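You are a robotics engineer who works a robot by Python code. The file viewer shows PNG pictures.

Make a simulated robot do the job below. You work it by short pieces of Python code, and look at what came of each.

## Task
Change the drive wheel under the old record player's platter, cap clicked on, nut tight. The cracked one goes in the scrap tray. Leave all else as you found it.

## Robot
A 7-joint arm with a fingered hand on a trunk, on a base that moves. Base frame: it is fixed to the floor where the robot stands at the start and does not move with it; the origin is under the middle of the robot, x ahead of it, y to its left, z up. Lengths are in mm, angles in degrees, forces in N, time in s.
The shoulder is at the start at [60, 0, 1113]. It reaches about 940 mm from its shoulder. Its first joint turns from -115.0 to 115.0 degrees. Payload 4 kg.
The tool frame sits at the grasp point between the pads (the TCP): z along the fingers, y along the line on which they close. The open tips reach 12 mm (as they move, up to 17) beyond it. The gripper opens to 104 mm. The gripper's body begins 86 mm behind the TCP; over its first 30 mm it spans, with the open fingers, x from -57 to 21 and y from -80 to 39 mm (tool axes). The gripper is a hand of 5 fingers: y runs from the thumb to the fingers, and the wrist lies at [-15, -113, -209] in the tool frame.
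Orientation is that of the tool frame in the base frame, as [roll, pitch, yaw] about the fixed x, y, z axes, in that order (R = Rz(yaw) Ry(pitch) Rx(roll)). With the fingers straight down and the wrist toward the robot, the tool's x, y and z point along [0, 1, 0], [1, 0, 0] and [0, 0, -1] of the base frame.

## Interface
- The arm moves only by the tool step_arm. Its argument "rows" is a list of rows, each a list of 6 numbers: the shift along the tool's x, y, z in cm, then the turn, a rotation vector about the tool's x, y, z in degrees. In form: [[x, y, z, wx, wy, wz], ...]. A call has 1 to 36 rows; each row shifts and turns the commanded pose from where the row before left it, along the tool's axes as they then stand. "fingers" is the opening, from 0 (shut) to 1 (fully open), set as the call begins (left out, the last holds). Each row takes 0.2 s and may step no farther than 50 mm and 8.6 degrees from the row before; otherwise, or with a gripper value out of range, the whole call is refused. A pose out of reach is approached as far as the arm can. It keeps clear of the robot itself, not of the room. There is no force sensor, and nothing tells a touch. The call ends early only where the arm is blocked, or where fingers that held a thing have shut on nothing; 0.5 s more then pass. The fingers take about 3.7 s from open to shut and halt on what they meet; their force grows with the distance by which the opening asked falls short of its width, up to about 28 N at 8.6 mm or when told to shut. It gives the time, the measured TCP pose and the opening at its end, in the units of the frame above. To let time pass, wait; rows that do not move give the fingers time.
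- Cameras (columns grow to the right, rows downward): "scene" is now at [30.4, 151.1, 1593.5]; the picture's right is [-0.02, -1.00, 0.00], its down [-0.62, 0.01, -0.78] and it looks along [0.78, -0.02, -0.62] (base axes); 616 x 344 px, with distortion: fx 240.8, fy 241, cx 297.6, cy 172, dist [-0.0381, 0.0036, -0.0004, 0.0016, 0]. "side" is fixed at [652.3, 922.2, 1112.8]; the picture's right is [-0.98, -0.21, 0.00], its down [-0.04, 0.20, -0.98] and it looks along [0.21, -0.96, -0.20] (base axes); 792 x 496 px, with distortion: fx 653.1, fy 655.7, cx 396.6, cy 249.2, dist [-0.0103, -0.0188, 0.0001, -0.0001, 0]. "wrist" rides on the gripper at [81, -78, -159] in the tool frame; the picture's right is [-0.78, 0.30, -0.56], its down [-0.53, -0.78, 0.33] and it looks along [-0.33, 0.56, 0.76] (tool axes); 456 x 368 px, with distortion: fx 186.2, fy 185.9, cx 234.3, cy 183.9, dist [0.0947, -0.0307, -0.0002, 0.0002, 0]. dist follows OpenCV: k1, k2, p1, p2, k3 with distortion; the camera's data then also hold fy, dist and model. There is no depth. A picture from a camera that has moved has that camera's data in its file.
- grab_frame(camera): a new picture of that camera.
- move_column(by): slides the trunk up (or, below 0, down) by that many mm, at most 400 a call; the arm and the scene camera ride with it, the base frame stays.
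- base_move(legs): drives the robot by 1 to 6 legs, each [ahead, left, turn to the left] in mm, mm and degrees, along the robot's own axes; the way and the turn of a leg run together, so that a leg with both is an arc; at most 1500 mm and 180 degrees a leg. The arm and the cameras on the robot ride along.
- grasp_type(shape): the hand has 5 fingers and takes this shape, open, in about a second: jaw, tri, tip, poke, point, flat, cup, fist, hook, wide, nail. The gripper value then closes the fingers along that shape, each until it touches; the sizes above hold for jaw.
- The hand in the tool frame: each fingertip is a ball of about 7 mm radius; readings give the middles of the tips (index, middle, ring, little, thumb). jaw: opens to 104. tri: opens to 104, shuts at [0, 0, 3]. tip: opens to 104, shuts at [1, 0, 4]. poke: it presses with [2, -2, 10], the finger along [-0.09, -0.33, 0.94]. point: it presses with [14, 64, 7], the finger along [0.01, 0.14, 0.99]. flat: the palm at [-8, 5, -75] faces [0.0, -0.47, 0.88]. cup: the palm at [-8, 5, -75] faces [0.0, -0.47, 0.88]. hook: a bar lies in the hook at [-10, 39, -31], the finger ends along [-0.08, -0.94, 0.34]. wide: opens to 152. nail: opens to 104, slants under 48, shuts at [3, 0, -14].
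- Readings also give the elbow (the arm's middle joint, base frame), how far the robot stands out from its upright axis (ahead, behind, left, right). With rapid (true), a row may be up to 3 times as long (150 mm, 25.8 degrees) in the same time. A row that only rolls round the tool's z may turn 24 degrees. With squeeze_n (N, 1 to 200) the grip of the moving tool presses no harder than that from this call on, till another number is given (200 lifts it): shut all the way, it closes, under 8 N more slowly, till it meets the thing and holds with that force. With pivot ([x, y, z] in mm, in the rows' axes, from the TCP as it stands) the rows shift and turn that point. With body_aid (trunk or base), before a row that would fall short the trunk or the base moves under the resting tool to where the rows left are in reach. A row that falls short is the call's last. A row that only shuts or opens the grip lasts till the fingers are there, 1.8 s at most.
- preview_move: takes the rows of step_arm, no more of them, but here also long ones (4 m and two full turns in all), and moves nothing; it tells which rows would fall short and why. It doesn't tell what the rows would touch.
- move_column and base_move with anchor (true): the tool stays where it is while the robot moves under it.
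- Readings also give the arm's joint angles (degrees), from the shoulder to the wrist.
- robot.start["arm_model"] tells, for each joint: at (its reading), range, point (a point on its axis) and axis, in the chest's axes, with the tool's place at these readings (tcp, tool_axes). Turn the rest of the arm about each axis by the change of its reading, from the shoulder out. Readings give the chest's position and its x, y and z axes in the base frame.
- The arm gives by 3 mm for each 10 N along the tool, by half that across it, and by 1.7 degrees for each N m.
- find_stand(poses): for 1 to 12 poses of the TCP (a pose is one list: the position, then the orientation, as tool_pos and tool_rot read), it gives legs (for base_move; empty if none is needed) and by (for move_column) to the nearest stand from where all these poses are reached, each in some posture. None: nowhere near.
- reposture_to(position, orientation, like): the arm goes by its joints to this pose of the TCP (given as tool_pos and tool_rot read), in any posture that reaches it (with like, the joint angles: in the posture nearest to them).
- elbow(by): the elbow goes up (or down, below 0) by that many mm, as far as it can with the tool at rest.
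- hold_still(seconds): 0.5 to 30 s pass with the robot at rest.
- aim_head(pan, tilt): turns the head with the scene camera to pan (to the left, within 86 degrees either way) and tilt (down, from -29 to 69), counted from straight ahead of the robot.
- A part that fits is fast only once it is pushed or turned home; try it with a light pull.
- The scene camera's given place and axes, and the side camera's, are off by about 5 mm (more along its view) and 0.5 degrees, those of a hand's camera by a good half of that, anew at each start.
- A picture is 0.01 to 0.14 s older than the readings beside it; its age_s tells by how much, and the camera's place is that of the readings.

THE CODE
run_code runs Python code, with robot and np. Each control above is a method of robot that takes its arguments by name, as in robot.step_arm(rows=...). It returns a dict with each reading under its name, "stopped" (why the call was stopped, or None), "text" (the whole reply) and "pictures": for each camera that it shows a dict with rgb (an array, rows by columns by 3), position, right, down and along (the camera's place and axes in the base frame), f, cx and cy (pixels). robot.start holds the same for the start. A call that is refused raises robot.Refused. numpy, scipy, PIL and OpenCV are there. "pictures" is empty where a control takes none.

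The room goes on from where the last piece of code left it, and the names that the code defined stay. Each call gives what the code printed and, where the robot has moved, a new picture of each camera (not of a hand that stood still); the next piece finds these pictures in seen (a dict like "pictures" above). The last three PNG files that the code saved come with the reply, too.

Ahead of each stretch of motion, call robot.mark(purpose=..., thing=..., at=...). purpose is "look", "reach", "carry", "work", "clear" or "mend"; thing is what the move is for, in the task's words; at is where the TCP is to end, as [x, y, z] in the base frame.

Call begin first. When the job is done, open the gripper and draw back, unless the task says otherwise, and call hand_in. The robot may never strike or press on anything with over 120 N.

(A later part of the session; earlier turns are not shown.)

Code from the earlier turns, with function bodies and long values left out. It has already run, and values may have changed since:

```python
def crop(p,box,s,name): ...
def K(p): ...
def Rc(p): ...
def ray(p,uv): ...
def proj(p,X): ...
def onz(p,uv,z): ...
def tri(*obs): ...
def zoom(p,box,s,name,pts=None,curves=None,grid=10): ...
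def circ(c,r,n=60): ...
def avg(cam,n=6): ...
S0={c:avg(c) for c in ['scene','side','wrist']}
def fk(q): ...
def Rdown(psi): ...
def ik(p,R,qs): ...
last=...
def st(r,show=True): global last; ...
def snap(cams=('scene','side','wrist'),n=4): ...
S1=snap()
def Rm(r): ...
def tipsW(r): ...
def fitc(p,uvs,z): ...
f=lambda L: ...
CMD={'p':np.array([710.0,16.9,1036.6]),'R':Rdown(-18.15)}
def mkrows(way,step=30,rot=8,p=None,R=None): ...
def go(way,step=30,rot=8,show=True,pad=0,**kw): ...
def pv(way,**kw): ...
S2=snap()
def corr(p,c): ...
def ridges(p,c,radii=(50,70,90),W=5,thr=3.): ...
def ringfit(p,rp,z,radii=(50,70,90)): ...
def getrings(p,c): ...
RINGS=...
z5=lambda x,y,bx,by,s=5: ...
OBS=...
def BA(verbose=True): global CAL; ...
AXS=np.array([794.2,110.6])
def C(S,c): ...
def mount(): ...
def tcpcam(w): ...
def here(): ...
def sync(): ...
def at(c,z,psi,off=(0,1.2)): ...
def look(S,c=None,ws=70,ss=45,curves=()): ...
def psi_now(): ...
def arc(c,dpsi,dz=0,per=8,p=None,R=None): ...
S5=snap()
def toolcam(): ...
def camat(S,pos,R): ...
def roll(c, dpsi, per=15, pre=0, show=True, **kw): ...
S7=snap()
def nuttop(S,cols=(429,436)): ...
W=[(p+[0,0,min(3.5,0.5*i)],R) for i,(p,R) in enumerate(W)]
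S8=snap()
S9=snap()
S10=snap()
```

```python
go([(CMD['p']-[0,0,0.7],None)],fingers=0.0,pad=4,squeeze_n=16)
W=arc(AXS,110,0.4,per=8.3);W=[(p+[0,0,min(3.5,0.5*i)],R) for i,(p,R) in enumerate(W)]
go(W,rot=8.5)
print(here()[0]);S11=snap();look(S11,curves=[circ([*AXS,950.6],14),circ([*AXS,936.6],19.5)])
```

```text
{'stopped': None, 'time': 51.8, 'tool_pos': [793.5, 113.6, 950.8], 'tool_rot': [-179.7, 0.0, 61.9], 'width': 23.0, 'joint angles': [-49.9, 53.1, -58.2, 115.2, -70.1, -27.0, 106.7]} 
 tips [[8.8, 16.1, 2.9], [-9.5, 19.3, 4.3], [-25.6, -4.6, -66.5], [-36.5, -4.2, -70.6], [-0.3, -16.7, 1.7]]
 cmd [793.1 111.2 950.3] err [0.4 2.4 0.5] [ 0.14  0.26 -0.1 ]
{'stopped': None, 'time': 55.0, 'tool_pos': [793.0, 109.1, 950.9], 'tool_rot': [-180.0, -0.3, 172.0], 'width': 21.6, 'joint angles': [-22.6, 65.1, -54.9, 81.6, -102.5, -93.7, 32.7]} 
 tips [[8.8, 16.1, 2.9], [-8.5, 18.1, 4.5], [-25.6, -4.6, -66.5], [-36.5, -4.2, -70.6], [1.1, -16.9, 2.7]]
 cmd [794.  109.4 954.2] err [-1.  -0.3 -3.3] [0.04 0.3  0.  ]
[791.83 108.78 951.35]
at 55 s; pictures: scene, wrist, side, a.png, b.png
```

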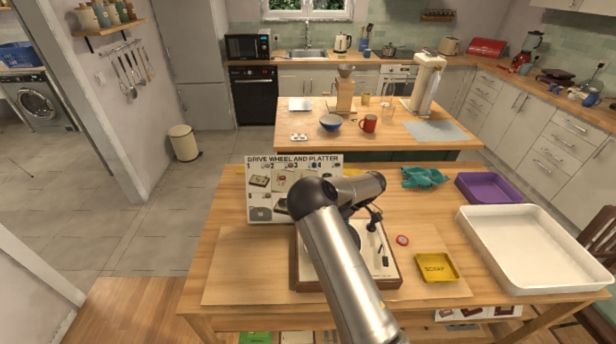

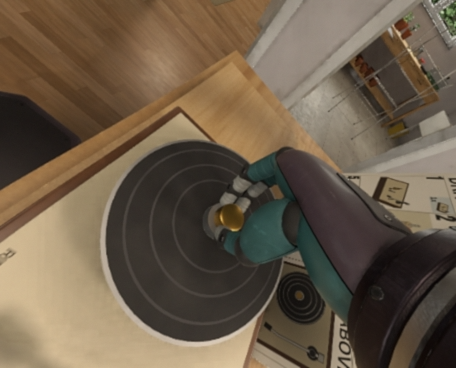

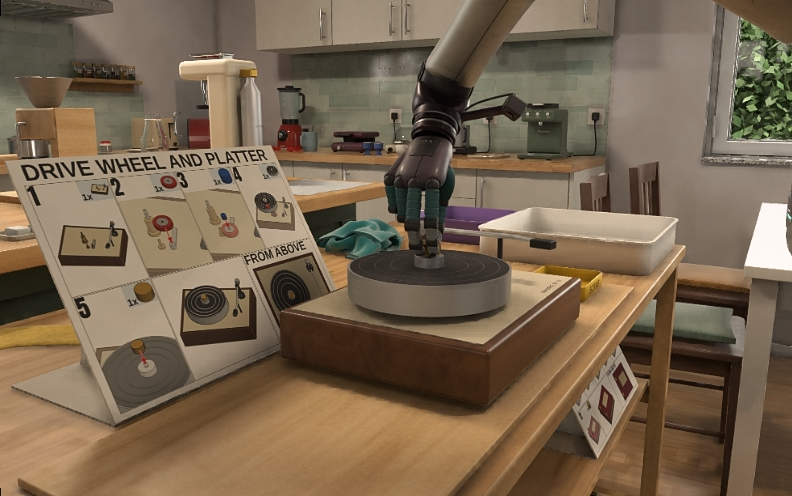

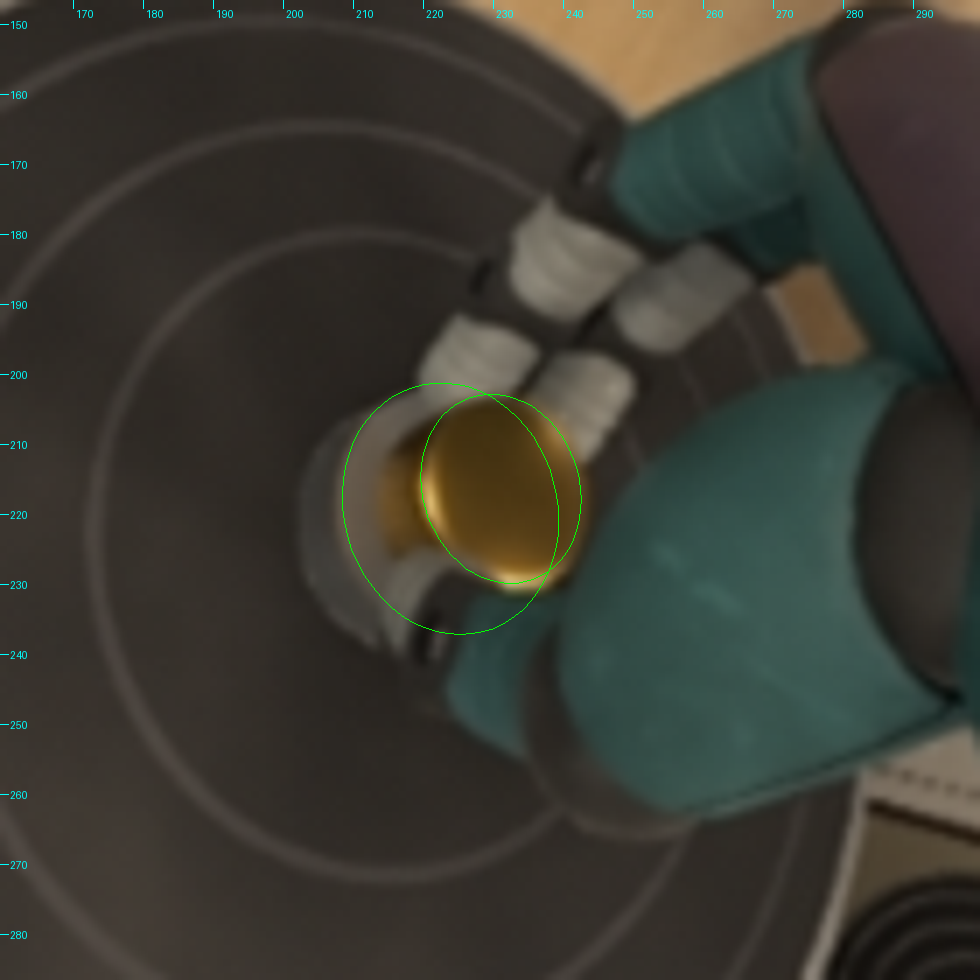

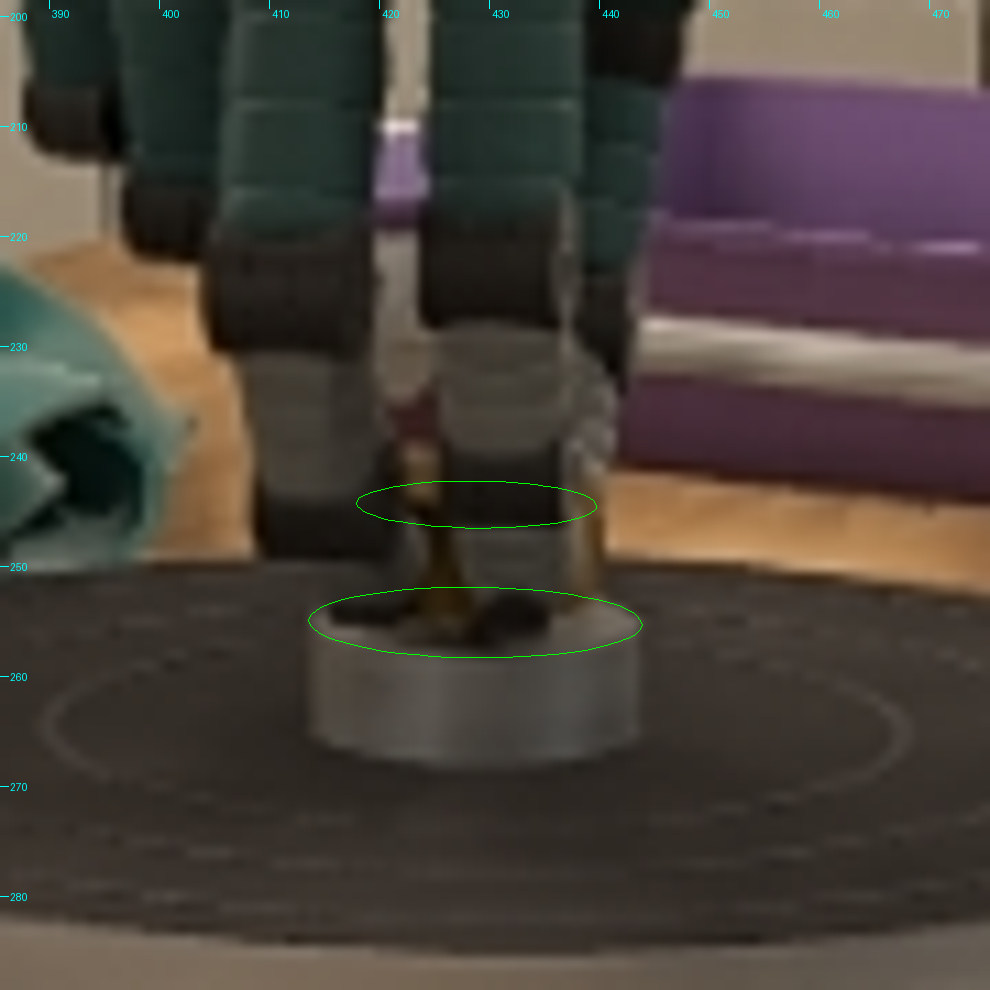

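```python
RINGS[11]=getrings(C(S11,'wrist'),[*AXS,924.6])
go(arc(AXS,220,1.0,per=8.3),rot=8.5)
print(here()[0]);S12=snap();look(S12,curves=[circ([*AXS,950.6],14),circ([*AXS,936.6],19.5)])
```

```text
rings [792.57 108.66 925.97] 128 0.398555321386011
{'stopped': None, 'time': 60.8, 'tool_pos': [794.1, 113.3, 951.3], 'tool_rot': [-179.9, 0.3, 32.0], 'width': 21.6, 'joint angles': [-54.7, 52.9, -55.5, 110.2, -141.3, -14.9, -155.0]} 
 tips [[8.8, 16.1, 2.9], [-7.8, 18.5, 4.3], [-25.6, -4.6, -66.5], [-36.5, -4.2, -70.6], [-1.0, -16.0, 1.8]]
 cmd [793.6 111.6 955.2] err [ 0.5  1.7 -3.9] [-0.07  0.31 -0.  ]
[795.36 112.19 950.83]
at 61 s; pictures: scene, wrist, side, a.png, b.png
```

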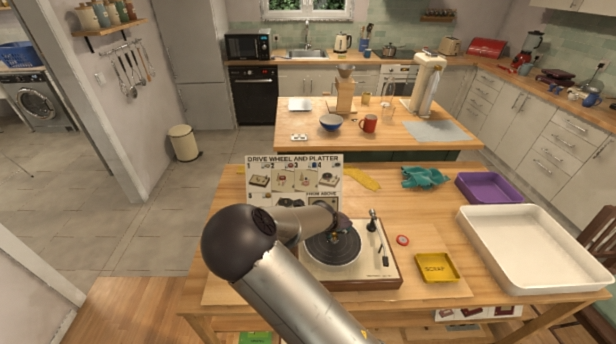

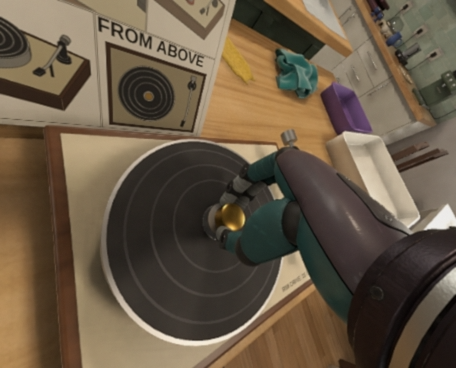

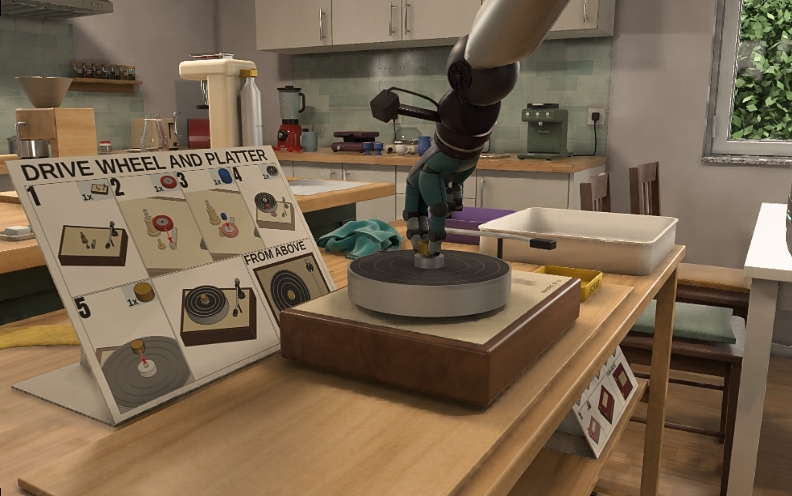

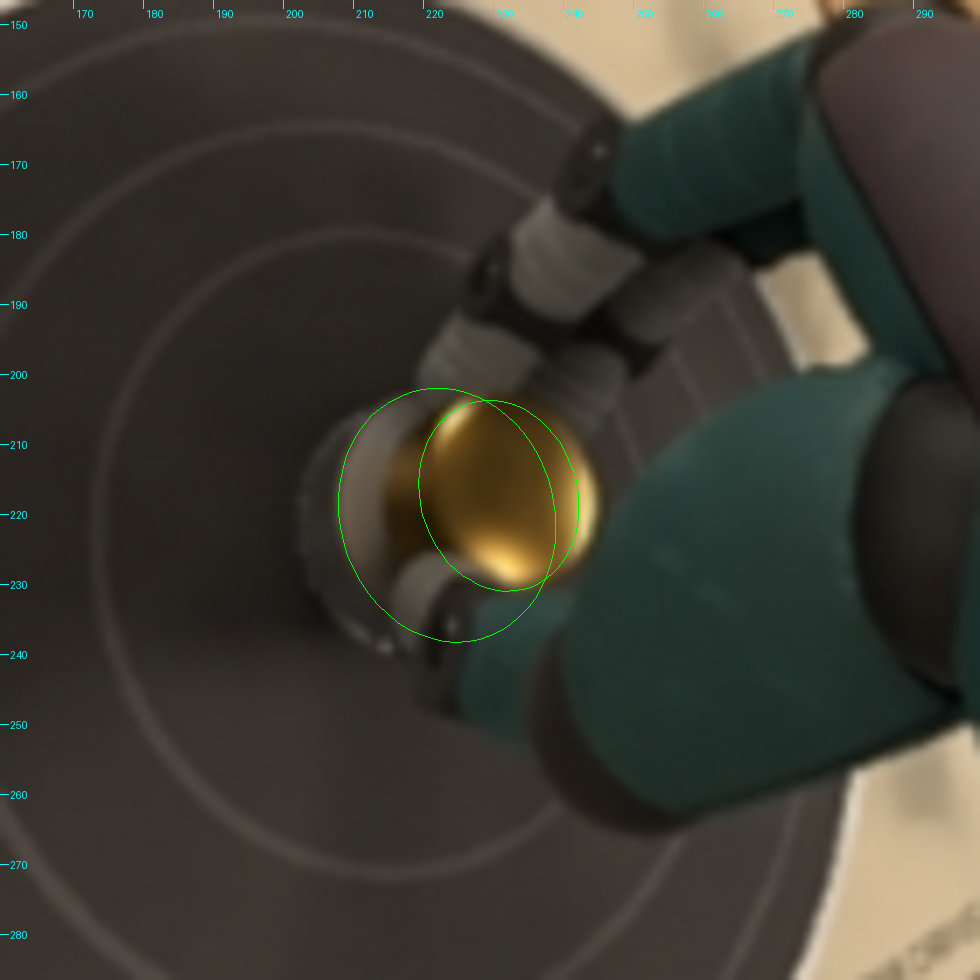

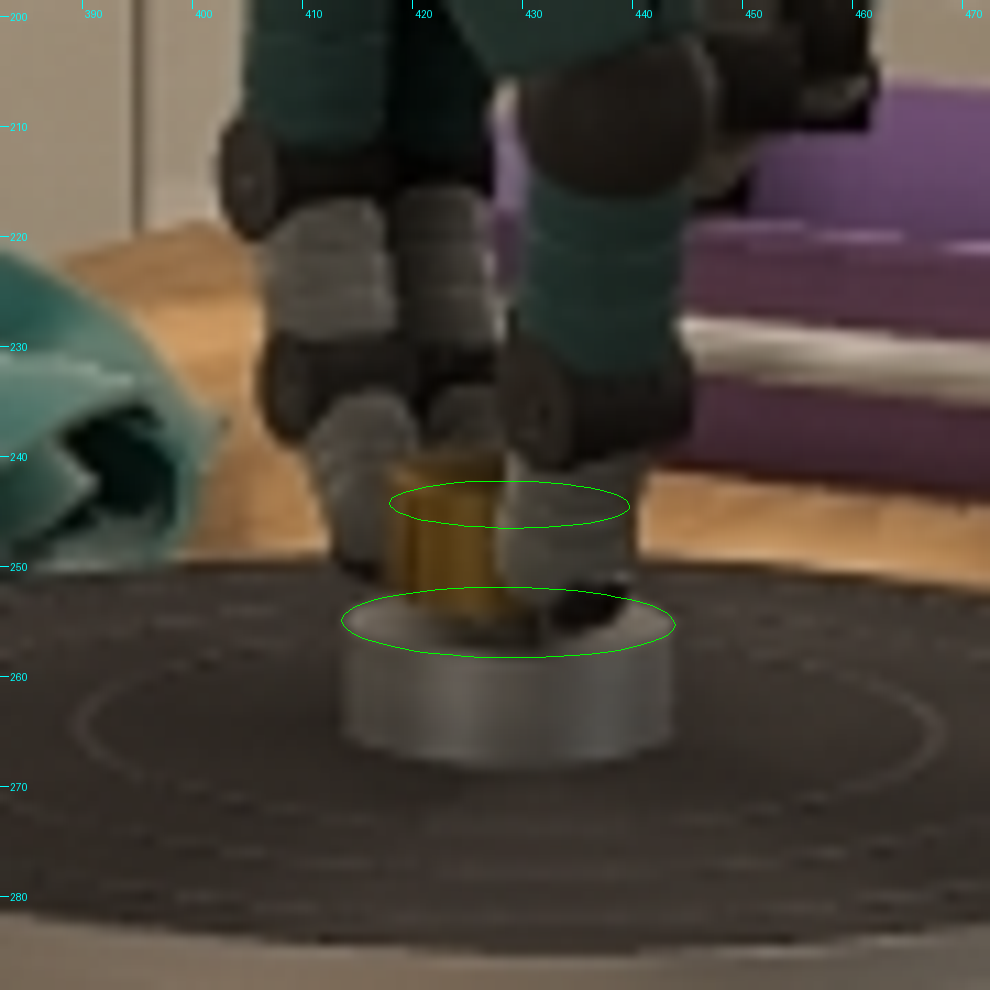

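```python
RINGS[12]=getrings(C(S12,'wrist'),[*AXS,924.6])
print([l for l in last['text'].split('\n') if 'allow' in l])
go(arc(AXS,16,0.0,per=8.3),rot=8.5)
print(here()[0]);print([l for l in last['text'].split('\n') if 'allow' in l])
```

```text
rings [794.5  111.16 924.7 ] 131 0.32974816857603867
["joints allow a turn about the tool's z of: [350.0, -20.0]"]
{'stopped': None, 'time': 61.7, 'tool_pos': [793.6, 111.9, 950.6], 'tool_rot': [179.9, 0.3, 48.3], 'width': 22.4, 'joint angles': [-38.1, 40.8, -36.4, 113.9, -148.1, -1.0, -173.1]} 
 tips [[8.8, 16.1, 2.9], [-8.0, 17.9, 2.8], [-25.6, -4.6, -66.5], [-36.5, -4.2, -70.6], [0.2, -17.0, 2.9]]
 cmd [793.3 111.4 955.2] err [ 0.3  0.5 -4.6] [-0.29  0.13  0.3 ]
[793.43 111.73 951.49]
["joints allow a turn about the tool's z of: [360.0, -10.0]"]
at 62 s; pictures: scene, wrist, side
```

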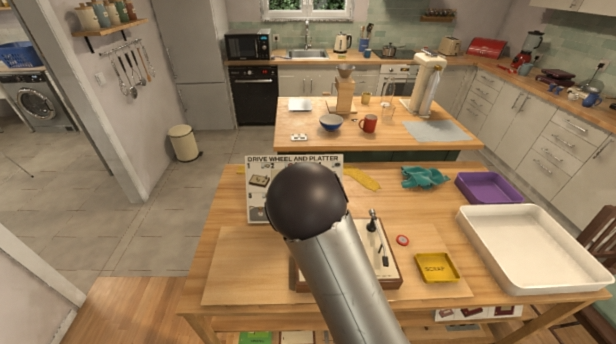

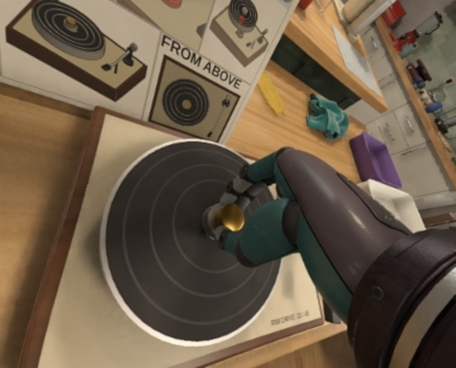

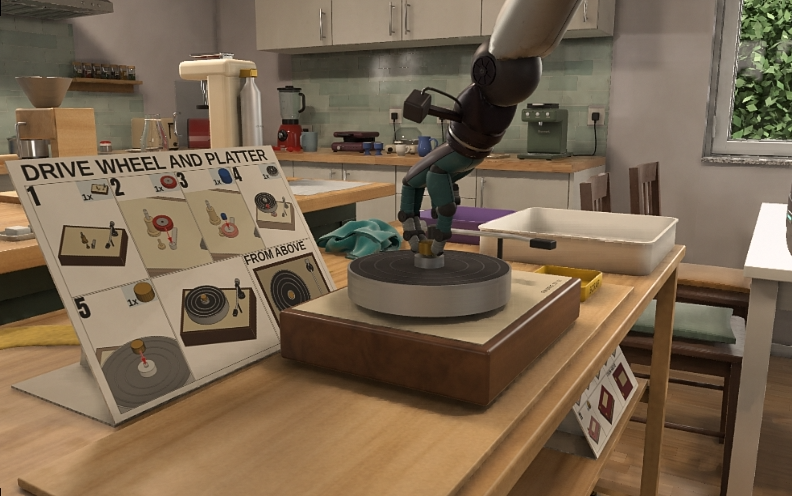

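```python
go([(CMD['p']-[0,0,3.4],None)],fingers=0.42,pad=2)
roll(AXS,-346)
S13=snap();RINGS[13]=getrings(C(S13,'wrist'),[*AXS,924.6])
print(nuttop(S0),nuttop(S7),nuttop(S10),nuttop(S13),sep='\n')
look(S13,curves=[circ([*AXS,950.6],14),circ([*AXS,936.6],19.5)]);print([l for l in last['text'].split('\n') if 'allow' in l])
```

```text
{'stopped': None, 'time': 62.9, 'tool_pos': [792.5, 112.9, 950.5], 'tool_rot': [179.9, 0.2, 48.3], 'width': 44.5, 'joint angles': [-37.7, 40.7, -35.9, 114.1, -148.3, -0.6, -173.0]} 
 tips [[7.8, 28.9, 4.9], [-8.8, 28.4, 4.4], [-25.3, -7.4, -59.8], [-36.0, -7.5, -63.4], [0.1, -28.9, 2.1]]
 cmd [793.3 111.4 951.8] err [-0.8  1.5 -1.3] [-0.22  0.06  0.3 ]
{'stopped': None, 'time': 68.9, 'tool_pos': [792.4, 110.9, 949.7], 'tool_rot': [179.8, 0.1, 61.9], 'width': 44.4, 'joint angles': [-49.2, 52.1, -57.0, 115.4, -68.8, -25.7, 104.6]} 
 tips [[7.8, 28.9, 4.9], [-8.8, 28.4, 4.4], [-24.9, -6.8, -55.9], [-37.4, -8.3, -62.3], [0.1, -28.9, 2.1]]
 cmd [793.1 111.2 951.8] -28.0 err [-0.7 -0.3 -2.1] [ 1.2 -1.3 -1.8] [-0.18 -0.13 -0.1 ]
rings [794.25 110.45 925.68] 124 0.4847809098546865
[ 37.  37.  37.  36.  36.  36.  36.  36.  36.  36.  91. 102.  94.  94.]
[35. 35. 34. 33. 33. 34. 34. 33. 34. 88. 87. 76. 70. 66.]
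[34. 33. 34. 34. 33. 34. 33. 34. 73. 87. 77. 71. 65. 62.]
[33. 33. 33. 33. 33. 33. 33. 68. 97. 84. 78. 76. 71. 69.]
["joints allow a turn about the tool's z of: [10.0, -350.0]"]
at 69 s; pictures: scene, wrist, side, a.png, b.png
```

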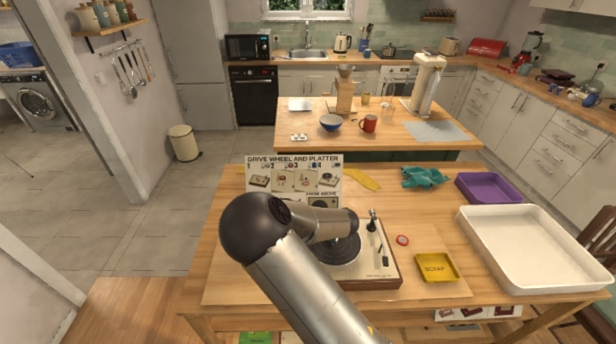

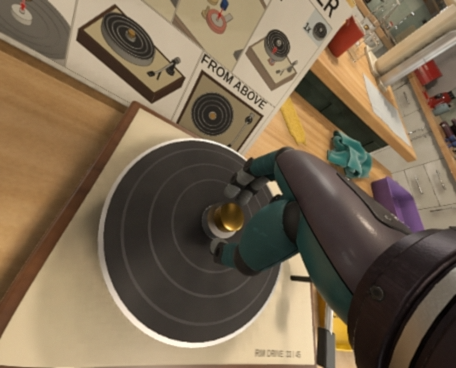

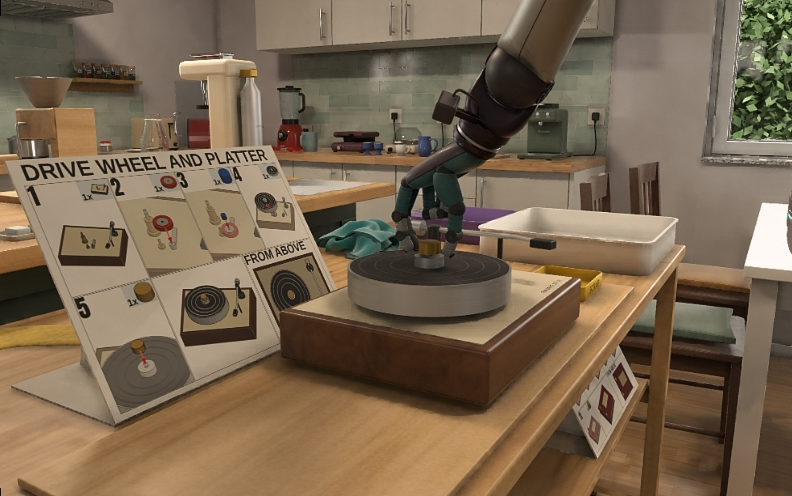

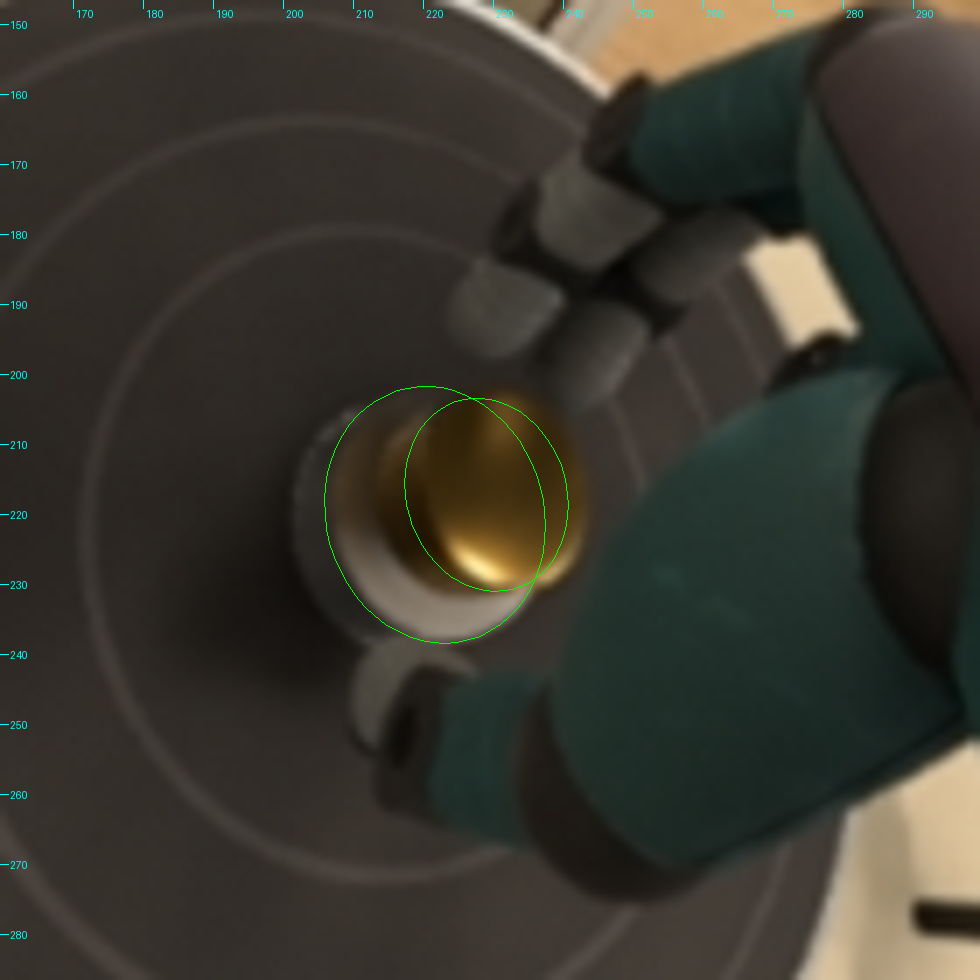

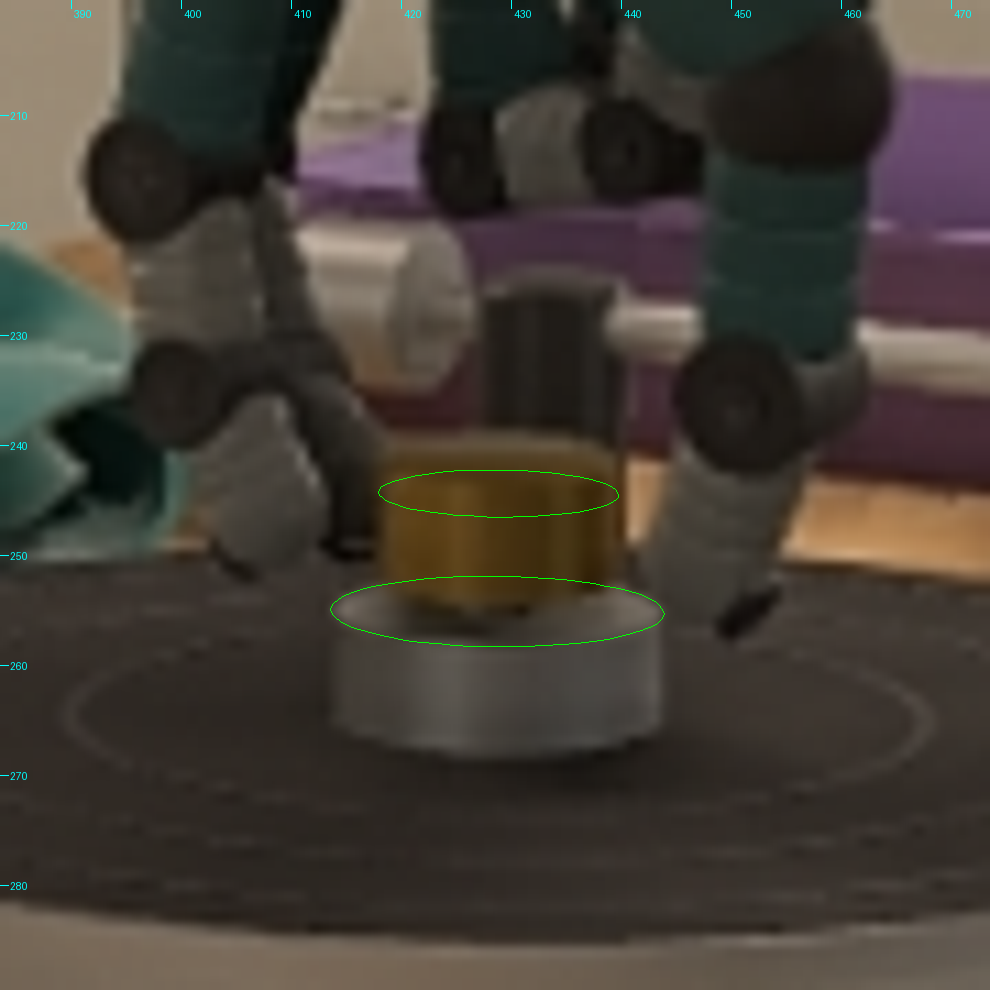

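```python
def meas(): return (here()[0]+np.array(last['tool_pos']))/2
CMD['p'][2]=meas()[2]+.3
go([([*CMD['p'][:2],951.0],None)],fingers=0.0,pad=3,squeeze_n=16)
W=arc(AXS,110,0.4,per=8.3);W=[(p+[0,0,min(3.5,0.5*i)],R) for i,(p,R) in enumerate(W)]
go(W,rot=8.5)
print(here()[0]);S14=snap();look(S14,curves=[circ([*AXS,950.6],14),circ([*AXS,936.6],19.5)])
```

```text
{'stopped': None, 'time': 71.9, 'tool_pos': [792.0, 111.3, 948.5], 'tool_rot': [179.8, 0.1, 61.9], 'width': 20.8, 'joint angles': [-49.3, 51.9, -57.0, 115.6, -68.8, -25.6, 104.5]} 
 tips [[9.8, 17.1, 3.6], [-8.9, 17.3, 4.1], [-25.5, -4.8, -64.7], [-36.9, -5.1, -70.8], [-0.4, -17.4, 1.5]]
 cmd [793.1 111.2 951. ] err [-1.1  0.1 -2.5] [-0.18 -0.13 -0.1 ]
{'stopped': None, 'time': 75.3, 'tool_pos': [793.3, 109.4, 954.8], 'tool_rot': [179.8, -0.3, 172.1], 'width': 20.0, 'joint angles': [-21.4, 63.6, -52.5, 81.1, -104.4, -92.5, 33.5]} 
 tips [[9.3, 15.9, 4.1], [-8.0, 18.0, 3.6], [-24.6, -3.8, -66.5], [-36.9, -5.1, -70.8], [1.6, -17.0, 2.5]]
 cmd [794.  109.4 954.9] err [-0.7 -0.  -0.1] [0.24 0.27 0.1 ]
[794.16 108.62 954.17]
at 75 s; pictures: scene, wrist, side, a.png, b.png
```

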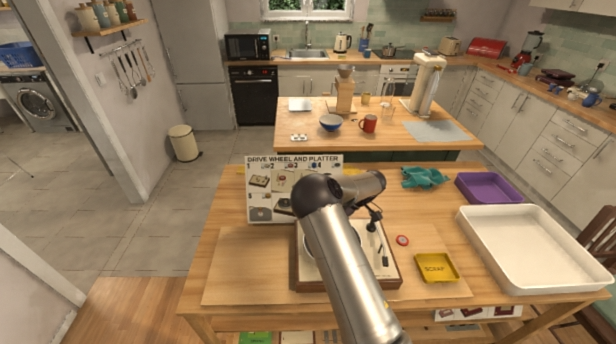

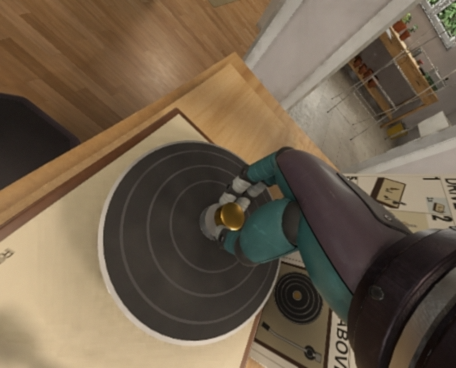

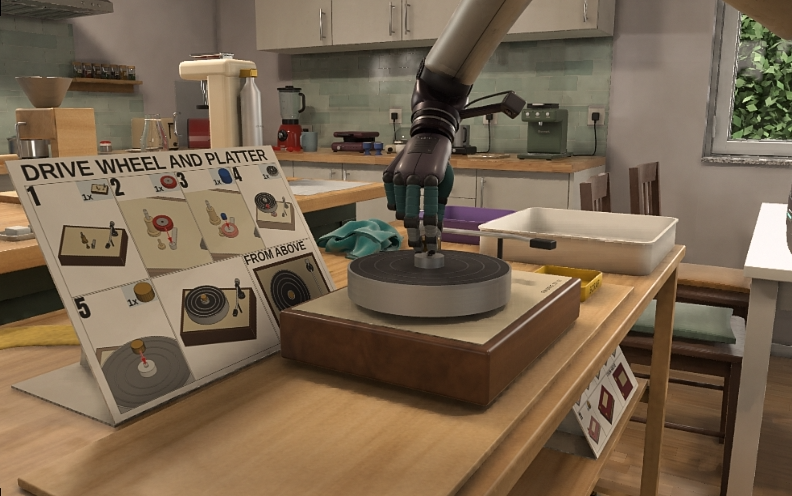

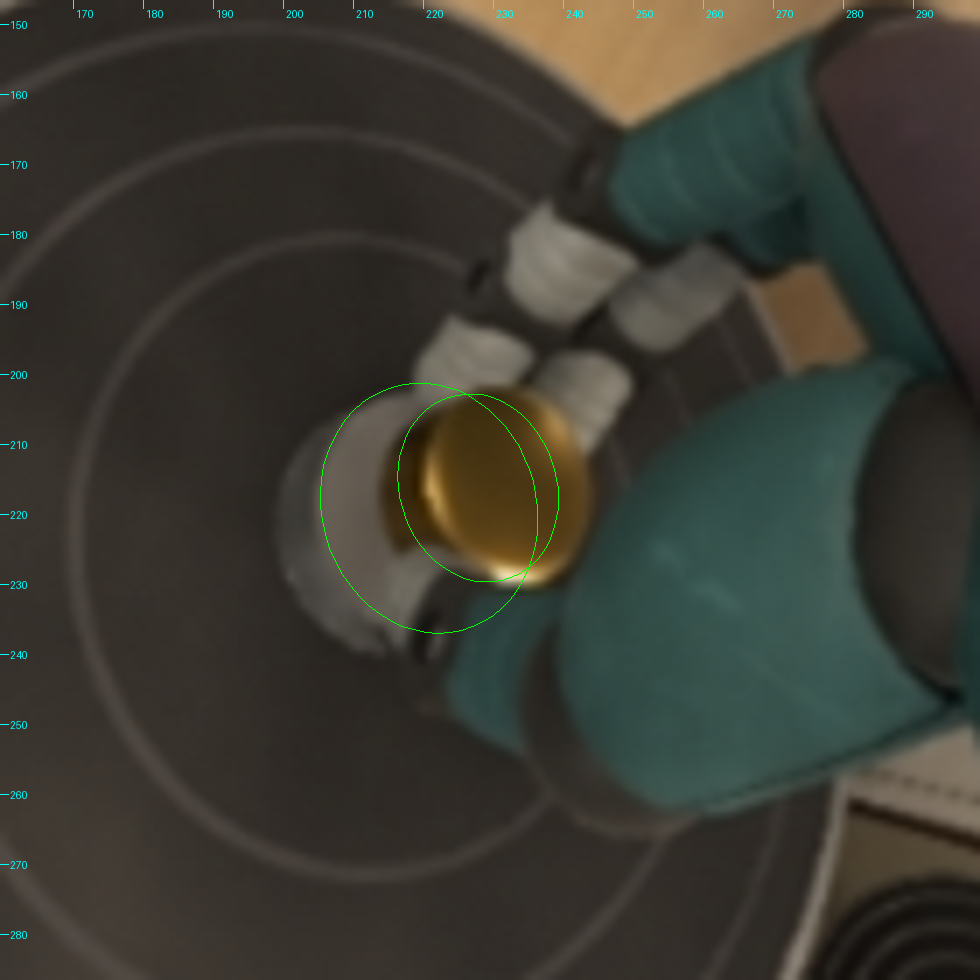

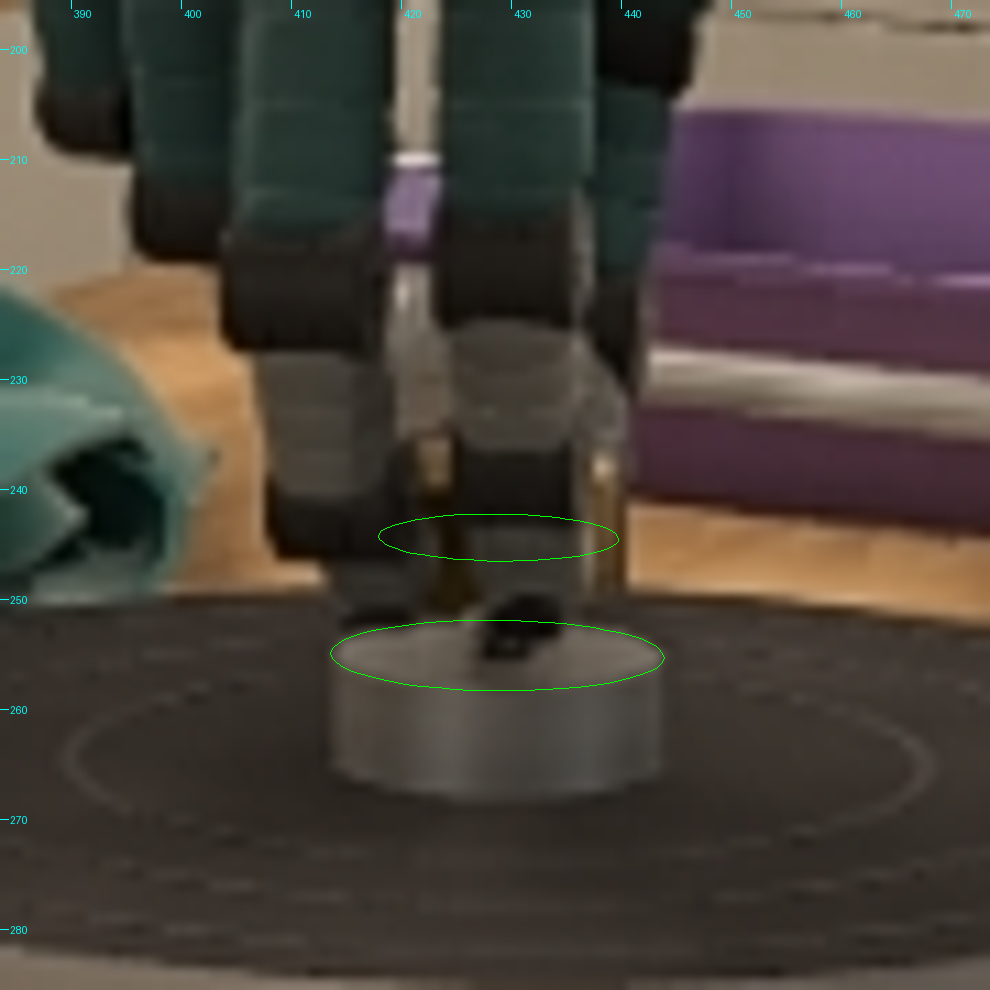

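```python
RINGS[14]=getrings(C(S14,'wrist'),[*AXS,924.6])
th=np.radians(-18.0);U=np.array([np.cos(th),np.sin(th)]);V=np.array([-np.sin(th),np.cos(th)])
def uv2(u,v): return U*u+V*v
def touv(p): return np.array([U@p[:2],V@p[:2]])
x=BA(False)
zoom(S5['wrist'],(190,40,290,130),10,'a.png')
zoom(S2['wrist'],(120,0,300,130),7,'b.png')
zoom(S1['scene'],(170,210,300,330),8,'c.png')
```

```text
rings [793.27 108.54 925.21] 129 0.31073811188754946
{'wrist': array([ 3.63,  0.18,  2.2 ,  0.3 ,  0.28, -0.07, -0.  ]), 'side': array([-2.02, -2.16,  2.06,  0.11,  0.31,  0.11,  0.03]), 'scene': array([-1.07,  0.9 ,  3.85,  0.31,  0.12,  0.1 ,  0.05])}
platter [794.17 109.76 924.65  50.02  70.02  90.01] [0.22 0.21 0.58 0.11 0.16 0.2 ]
BL [952.94 187.71 879.58]
BR [ 853.9  -132.32  875.36]
FL [709.55 266.33 878.88]
FR [606.65 -53.76 878.46]
nut [794.42 109.87 950.58]
at 75 s; pictures: a.png, b.png, c.png
```

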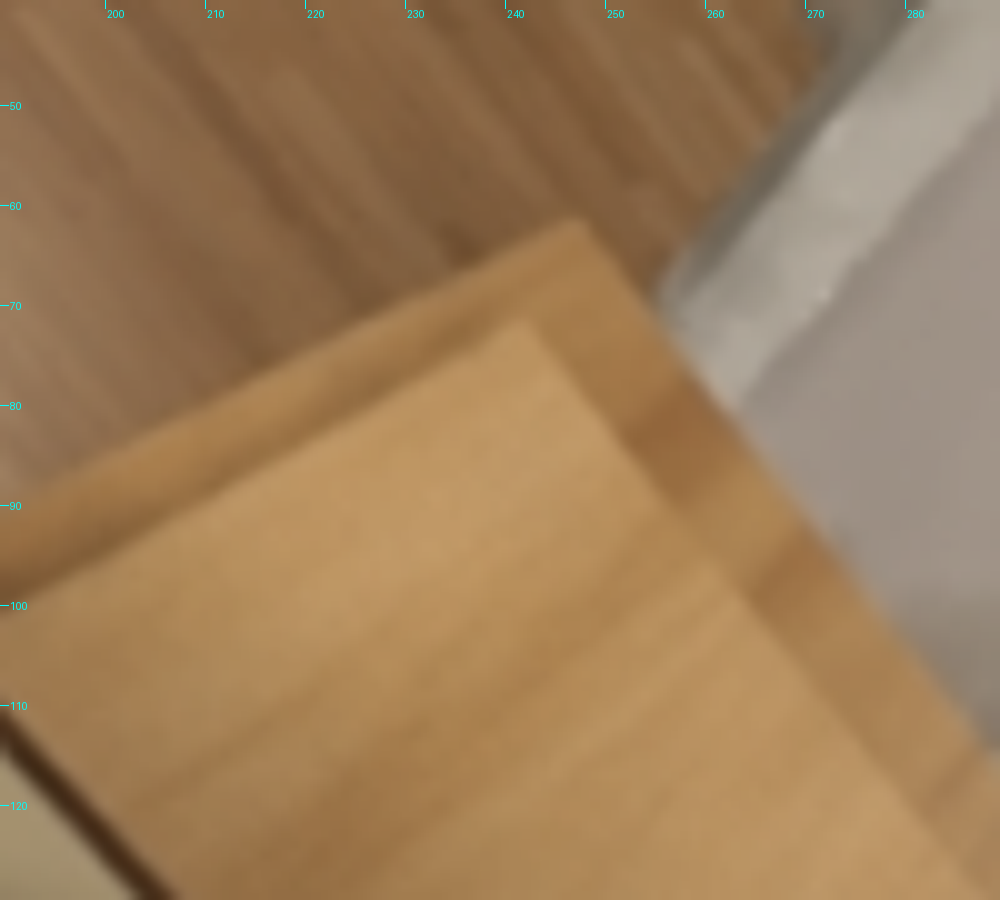

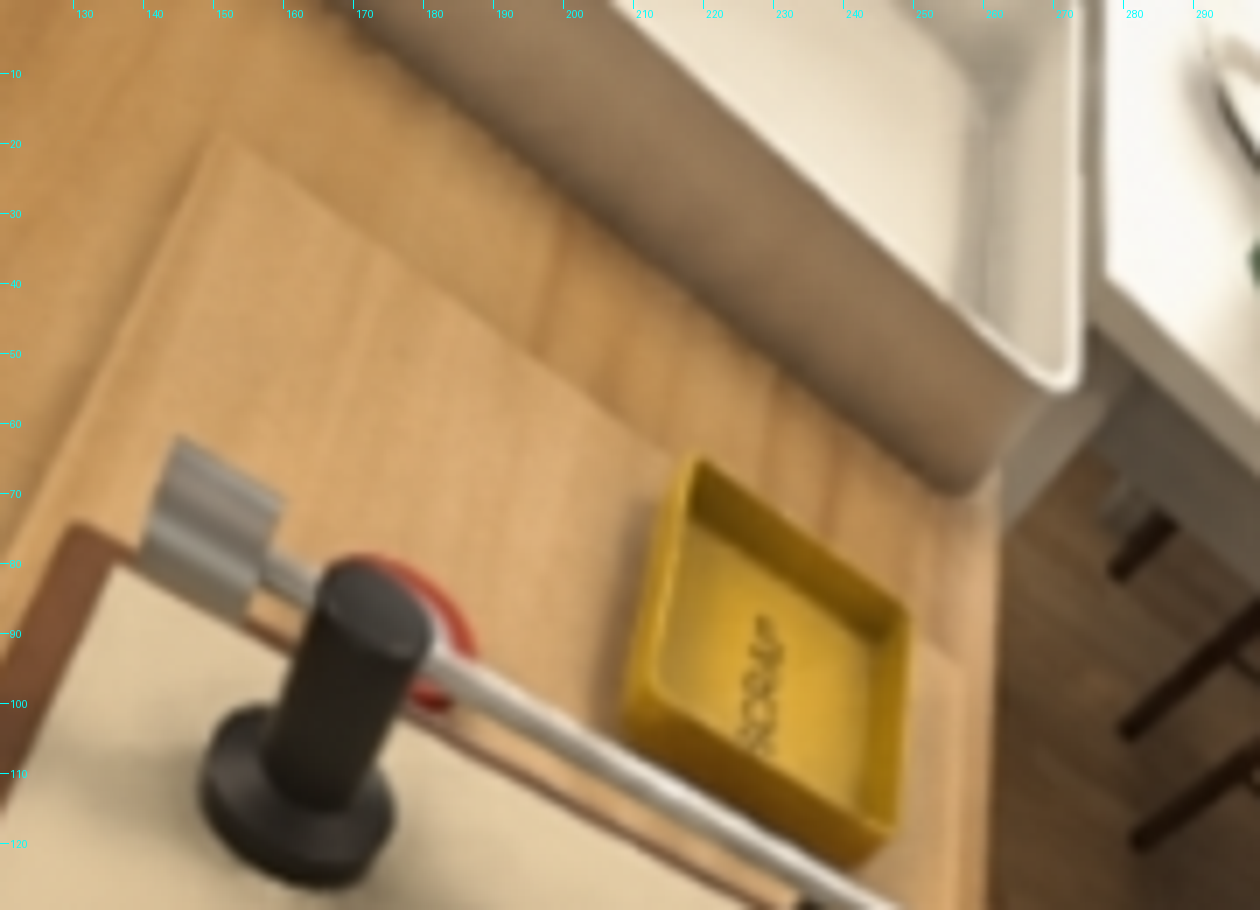

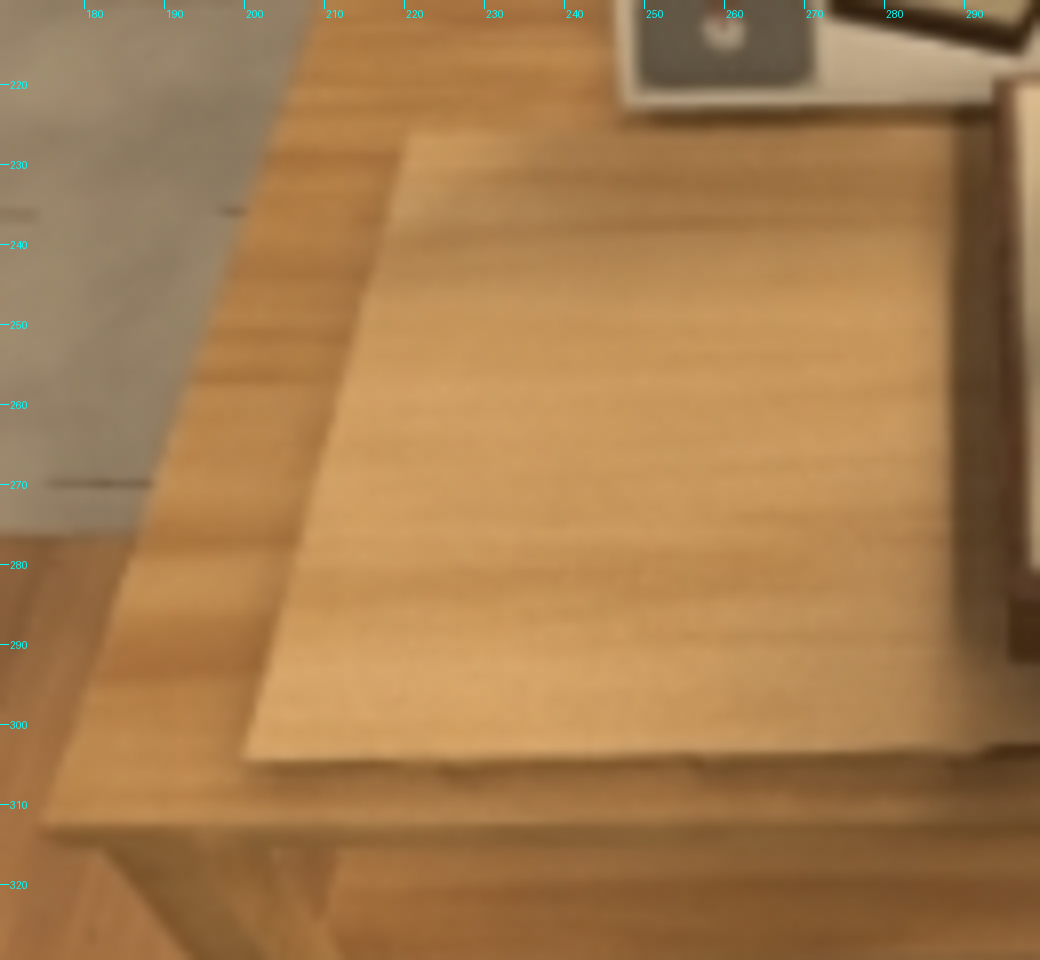

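```python
OBS+=[(5,'wrist','mFL',z5(521,314,190,40,10),.6),(1,'scene','mFL',z5(240,761,170,210,8),.5),(0,'scene','mFL',(196,206.3),.6),
(0,'side','mFR',z5(870,285,460,230),.6),(0,'scene','mFR',(420.9,261.1),.5),(1,'scene','mFR',z5(1218,757,230,145),.6),(2,'wrist','mFR',z5(962,660,120,0,7),1),
(2,'wrist','BR',z5(115,565,120,0,7),.5),(1,'scene','mBL',z5(410,130,170,210,8),.6),(0,'scene','mBL',(230.5,163.3),.6),(0,'side','mBL',(21,471),2)]
x=BA();AXS=x[21:23].copy();print(touv(AXS))
```

```text
{'wrist': array([ 3.64,  0.14,  2.23,  0.3 ,  0.28, -0.07,  0.02]), 'side': array([-0.91, -1.88,  2.38,  0.09,  0.39,  0.13,  0.06]), 'scene': array([-0.68,  1.13,  2.9 ,  0.27,  0.14,  0.04, -0.  ])}
platter [794.17 109.77 924.69  50.    69.99  89.98] [0.22 0.21 0.58 0.12 0.16 0.2 ]
BL [952.89 187.68 879.6 ]
BR [ 850.52 -131.95  878.4 ]
FL [709.45 266.35 878.94]
FR [606.74 -53.77 878.51]
mBL [1081.43  494.97  814.2 ]
mFL [770.36 595.29 809.14]
mFR [ 486.22 -297.26  807.74]
nut [794.43 109.86 950.61]
[ 0.2  0.2 -0.6 -0.2  0.3 -0.2  0.3  0.1  0.  -0.5 -0.1  0.1  0.4  0.9 -0.6 -0.6  0.2 -0.1 -0.1  0.2  0.7  0.7 -0.8 -0.5  0.9  0.1 -0.3  0.1  0.2  0.4 -0.4
 -0.3 -0.2  0.1  1.  -0.5  0.4  0.4 -0.2  0.1  0.4 -0.2 -1.9 -0.1 -0.3 -0.3  0.1  0.6  0.1 -0.3  0.   1.7 -0.   0.1 -0.4  0.4  0.6 -0.3  0.  -0.  -0.4  2.2
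 -0.9  0.8  0.5  0.6 -1.9  0.1  0.3 -0.9  1.  -0.3  0.7 -0. ]
[[ 0.31 -0.37 -0.15 -0.04 -0.01 -0.03]
 [ 0.12  0.13 -0.67  0.02  0.02  0.  ]
 [-0.74  0.06 -0.38  0.03  0.05 -0.  ]
 [ 0.46 -0.1  -0.34  0.01 -0.03  0.01]
 [-1.02  0.16  0.66  0.01  0.06 -0.01]
 [ 0.41 -0.99  0.66 -0.07 -0.04  0.  ]
 [-0.56 -0.19  0.14 -0.03  0.03 -0.01]
 [-1.13 -0.21  0.07 -0.01  0.09 -0.01]
 [-0.56 -0.74  0.1  -0.03  0.02  0.01]
 [ 0.38  0.06  0.28  0.01 -0.01  0.01]
 [ 0.85  0.77  0.41  0.06 -0.04  0.02]
 [ 0.26  0.42  0.61  0.02 -0.03  0.01]
 [ 0.45  0.08 -0.62  0.01 -0.05  0.01]
 [-0.36  0.6  -0.43  0.05  0.01  0.01]
 [ 0.14  0.02 -0.18 -0.03 -0.02 -0.02]]
[721.38 349.81]
at 75 s; pictures: none, as the robot has not moved
```

```python
ZM=808.5
NUTP=uv2(600,600)
robot.mark(purpose='carry',thing='nut',at=[*NUTP.round(),820])
p=CMD['p']
W=[(p+[0,0,10],None,5),(p+[0,0,30],None,12),([*uv2(690,420),990],65,35),([*uv2(620,560),960],35,40),([*NUTP,890],18,35),([*NUTP,836],12,25)]
pv(W)
go(W)
S15=snap();look(S15);print(meas())
p=C(S15,'side');zoom(p,(400,225,460,280),16,'c.png',curves=[proj(p,circ([*AXS,z],r)) for z,r in [(944.6,4),(936.6,19.5)]])
```

```text
every row is in reach
fingertips at the last pose, as now bent (base frame): [[769.0, 398.0, 832.0], [775.0, 382.0, 832.0], [757.0, 360.0, 902.0], [759.0, 348.0, 907.0], [739.0, 383.0, 833.0]]
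{'stopped': None, 'time': 79.3, 'tool_pos': [755.3, 384.1, 836.8], 'tool_rot': [-179.9, -0.1, 102.1], 'width': 19.6, 'joint angles': [-75.9, 66.6, -45.0, 117.5, -33.5, -36.8, 70.7]} 
 tips [[9.3, 15.9, 4.1], [-8.0, 18.0, 3.6], [-24.6, -3.8, -66.5], [-36.9, -5.1, -70.8], [-0.2, -15.4, 1.8]]
 cmd [756.  385.2 836. ] err [-0.7 -1.1  0.8] [0.08 0.12 0.1 ]
[755.7  384.37 836.95]
at 79 s; pictures: scene, wrist, side, a.png, b.png, c.png
```

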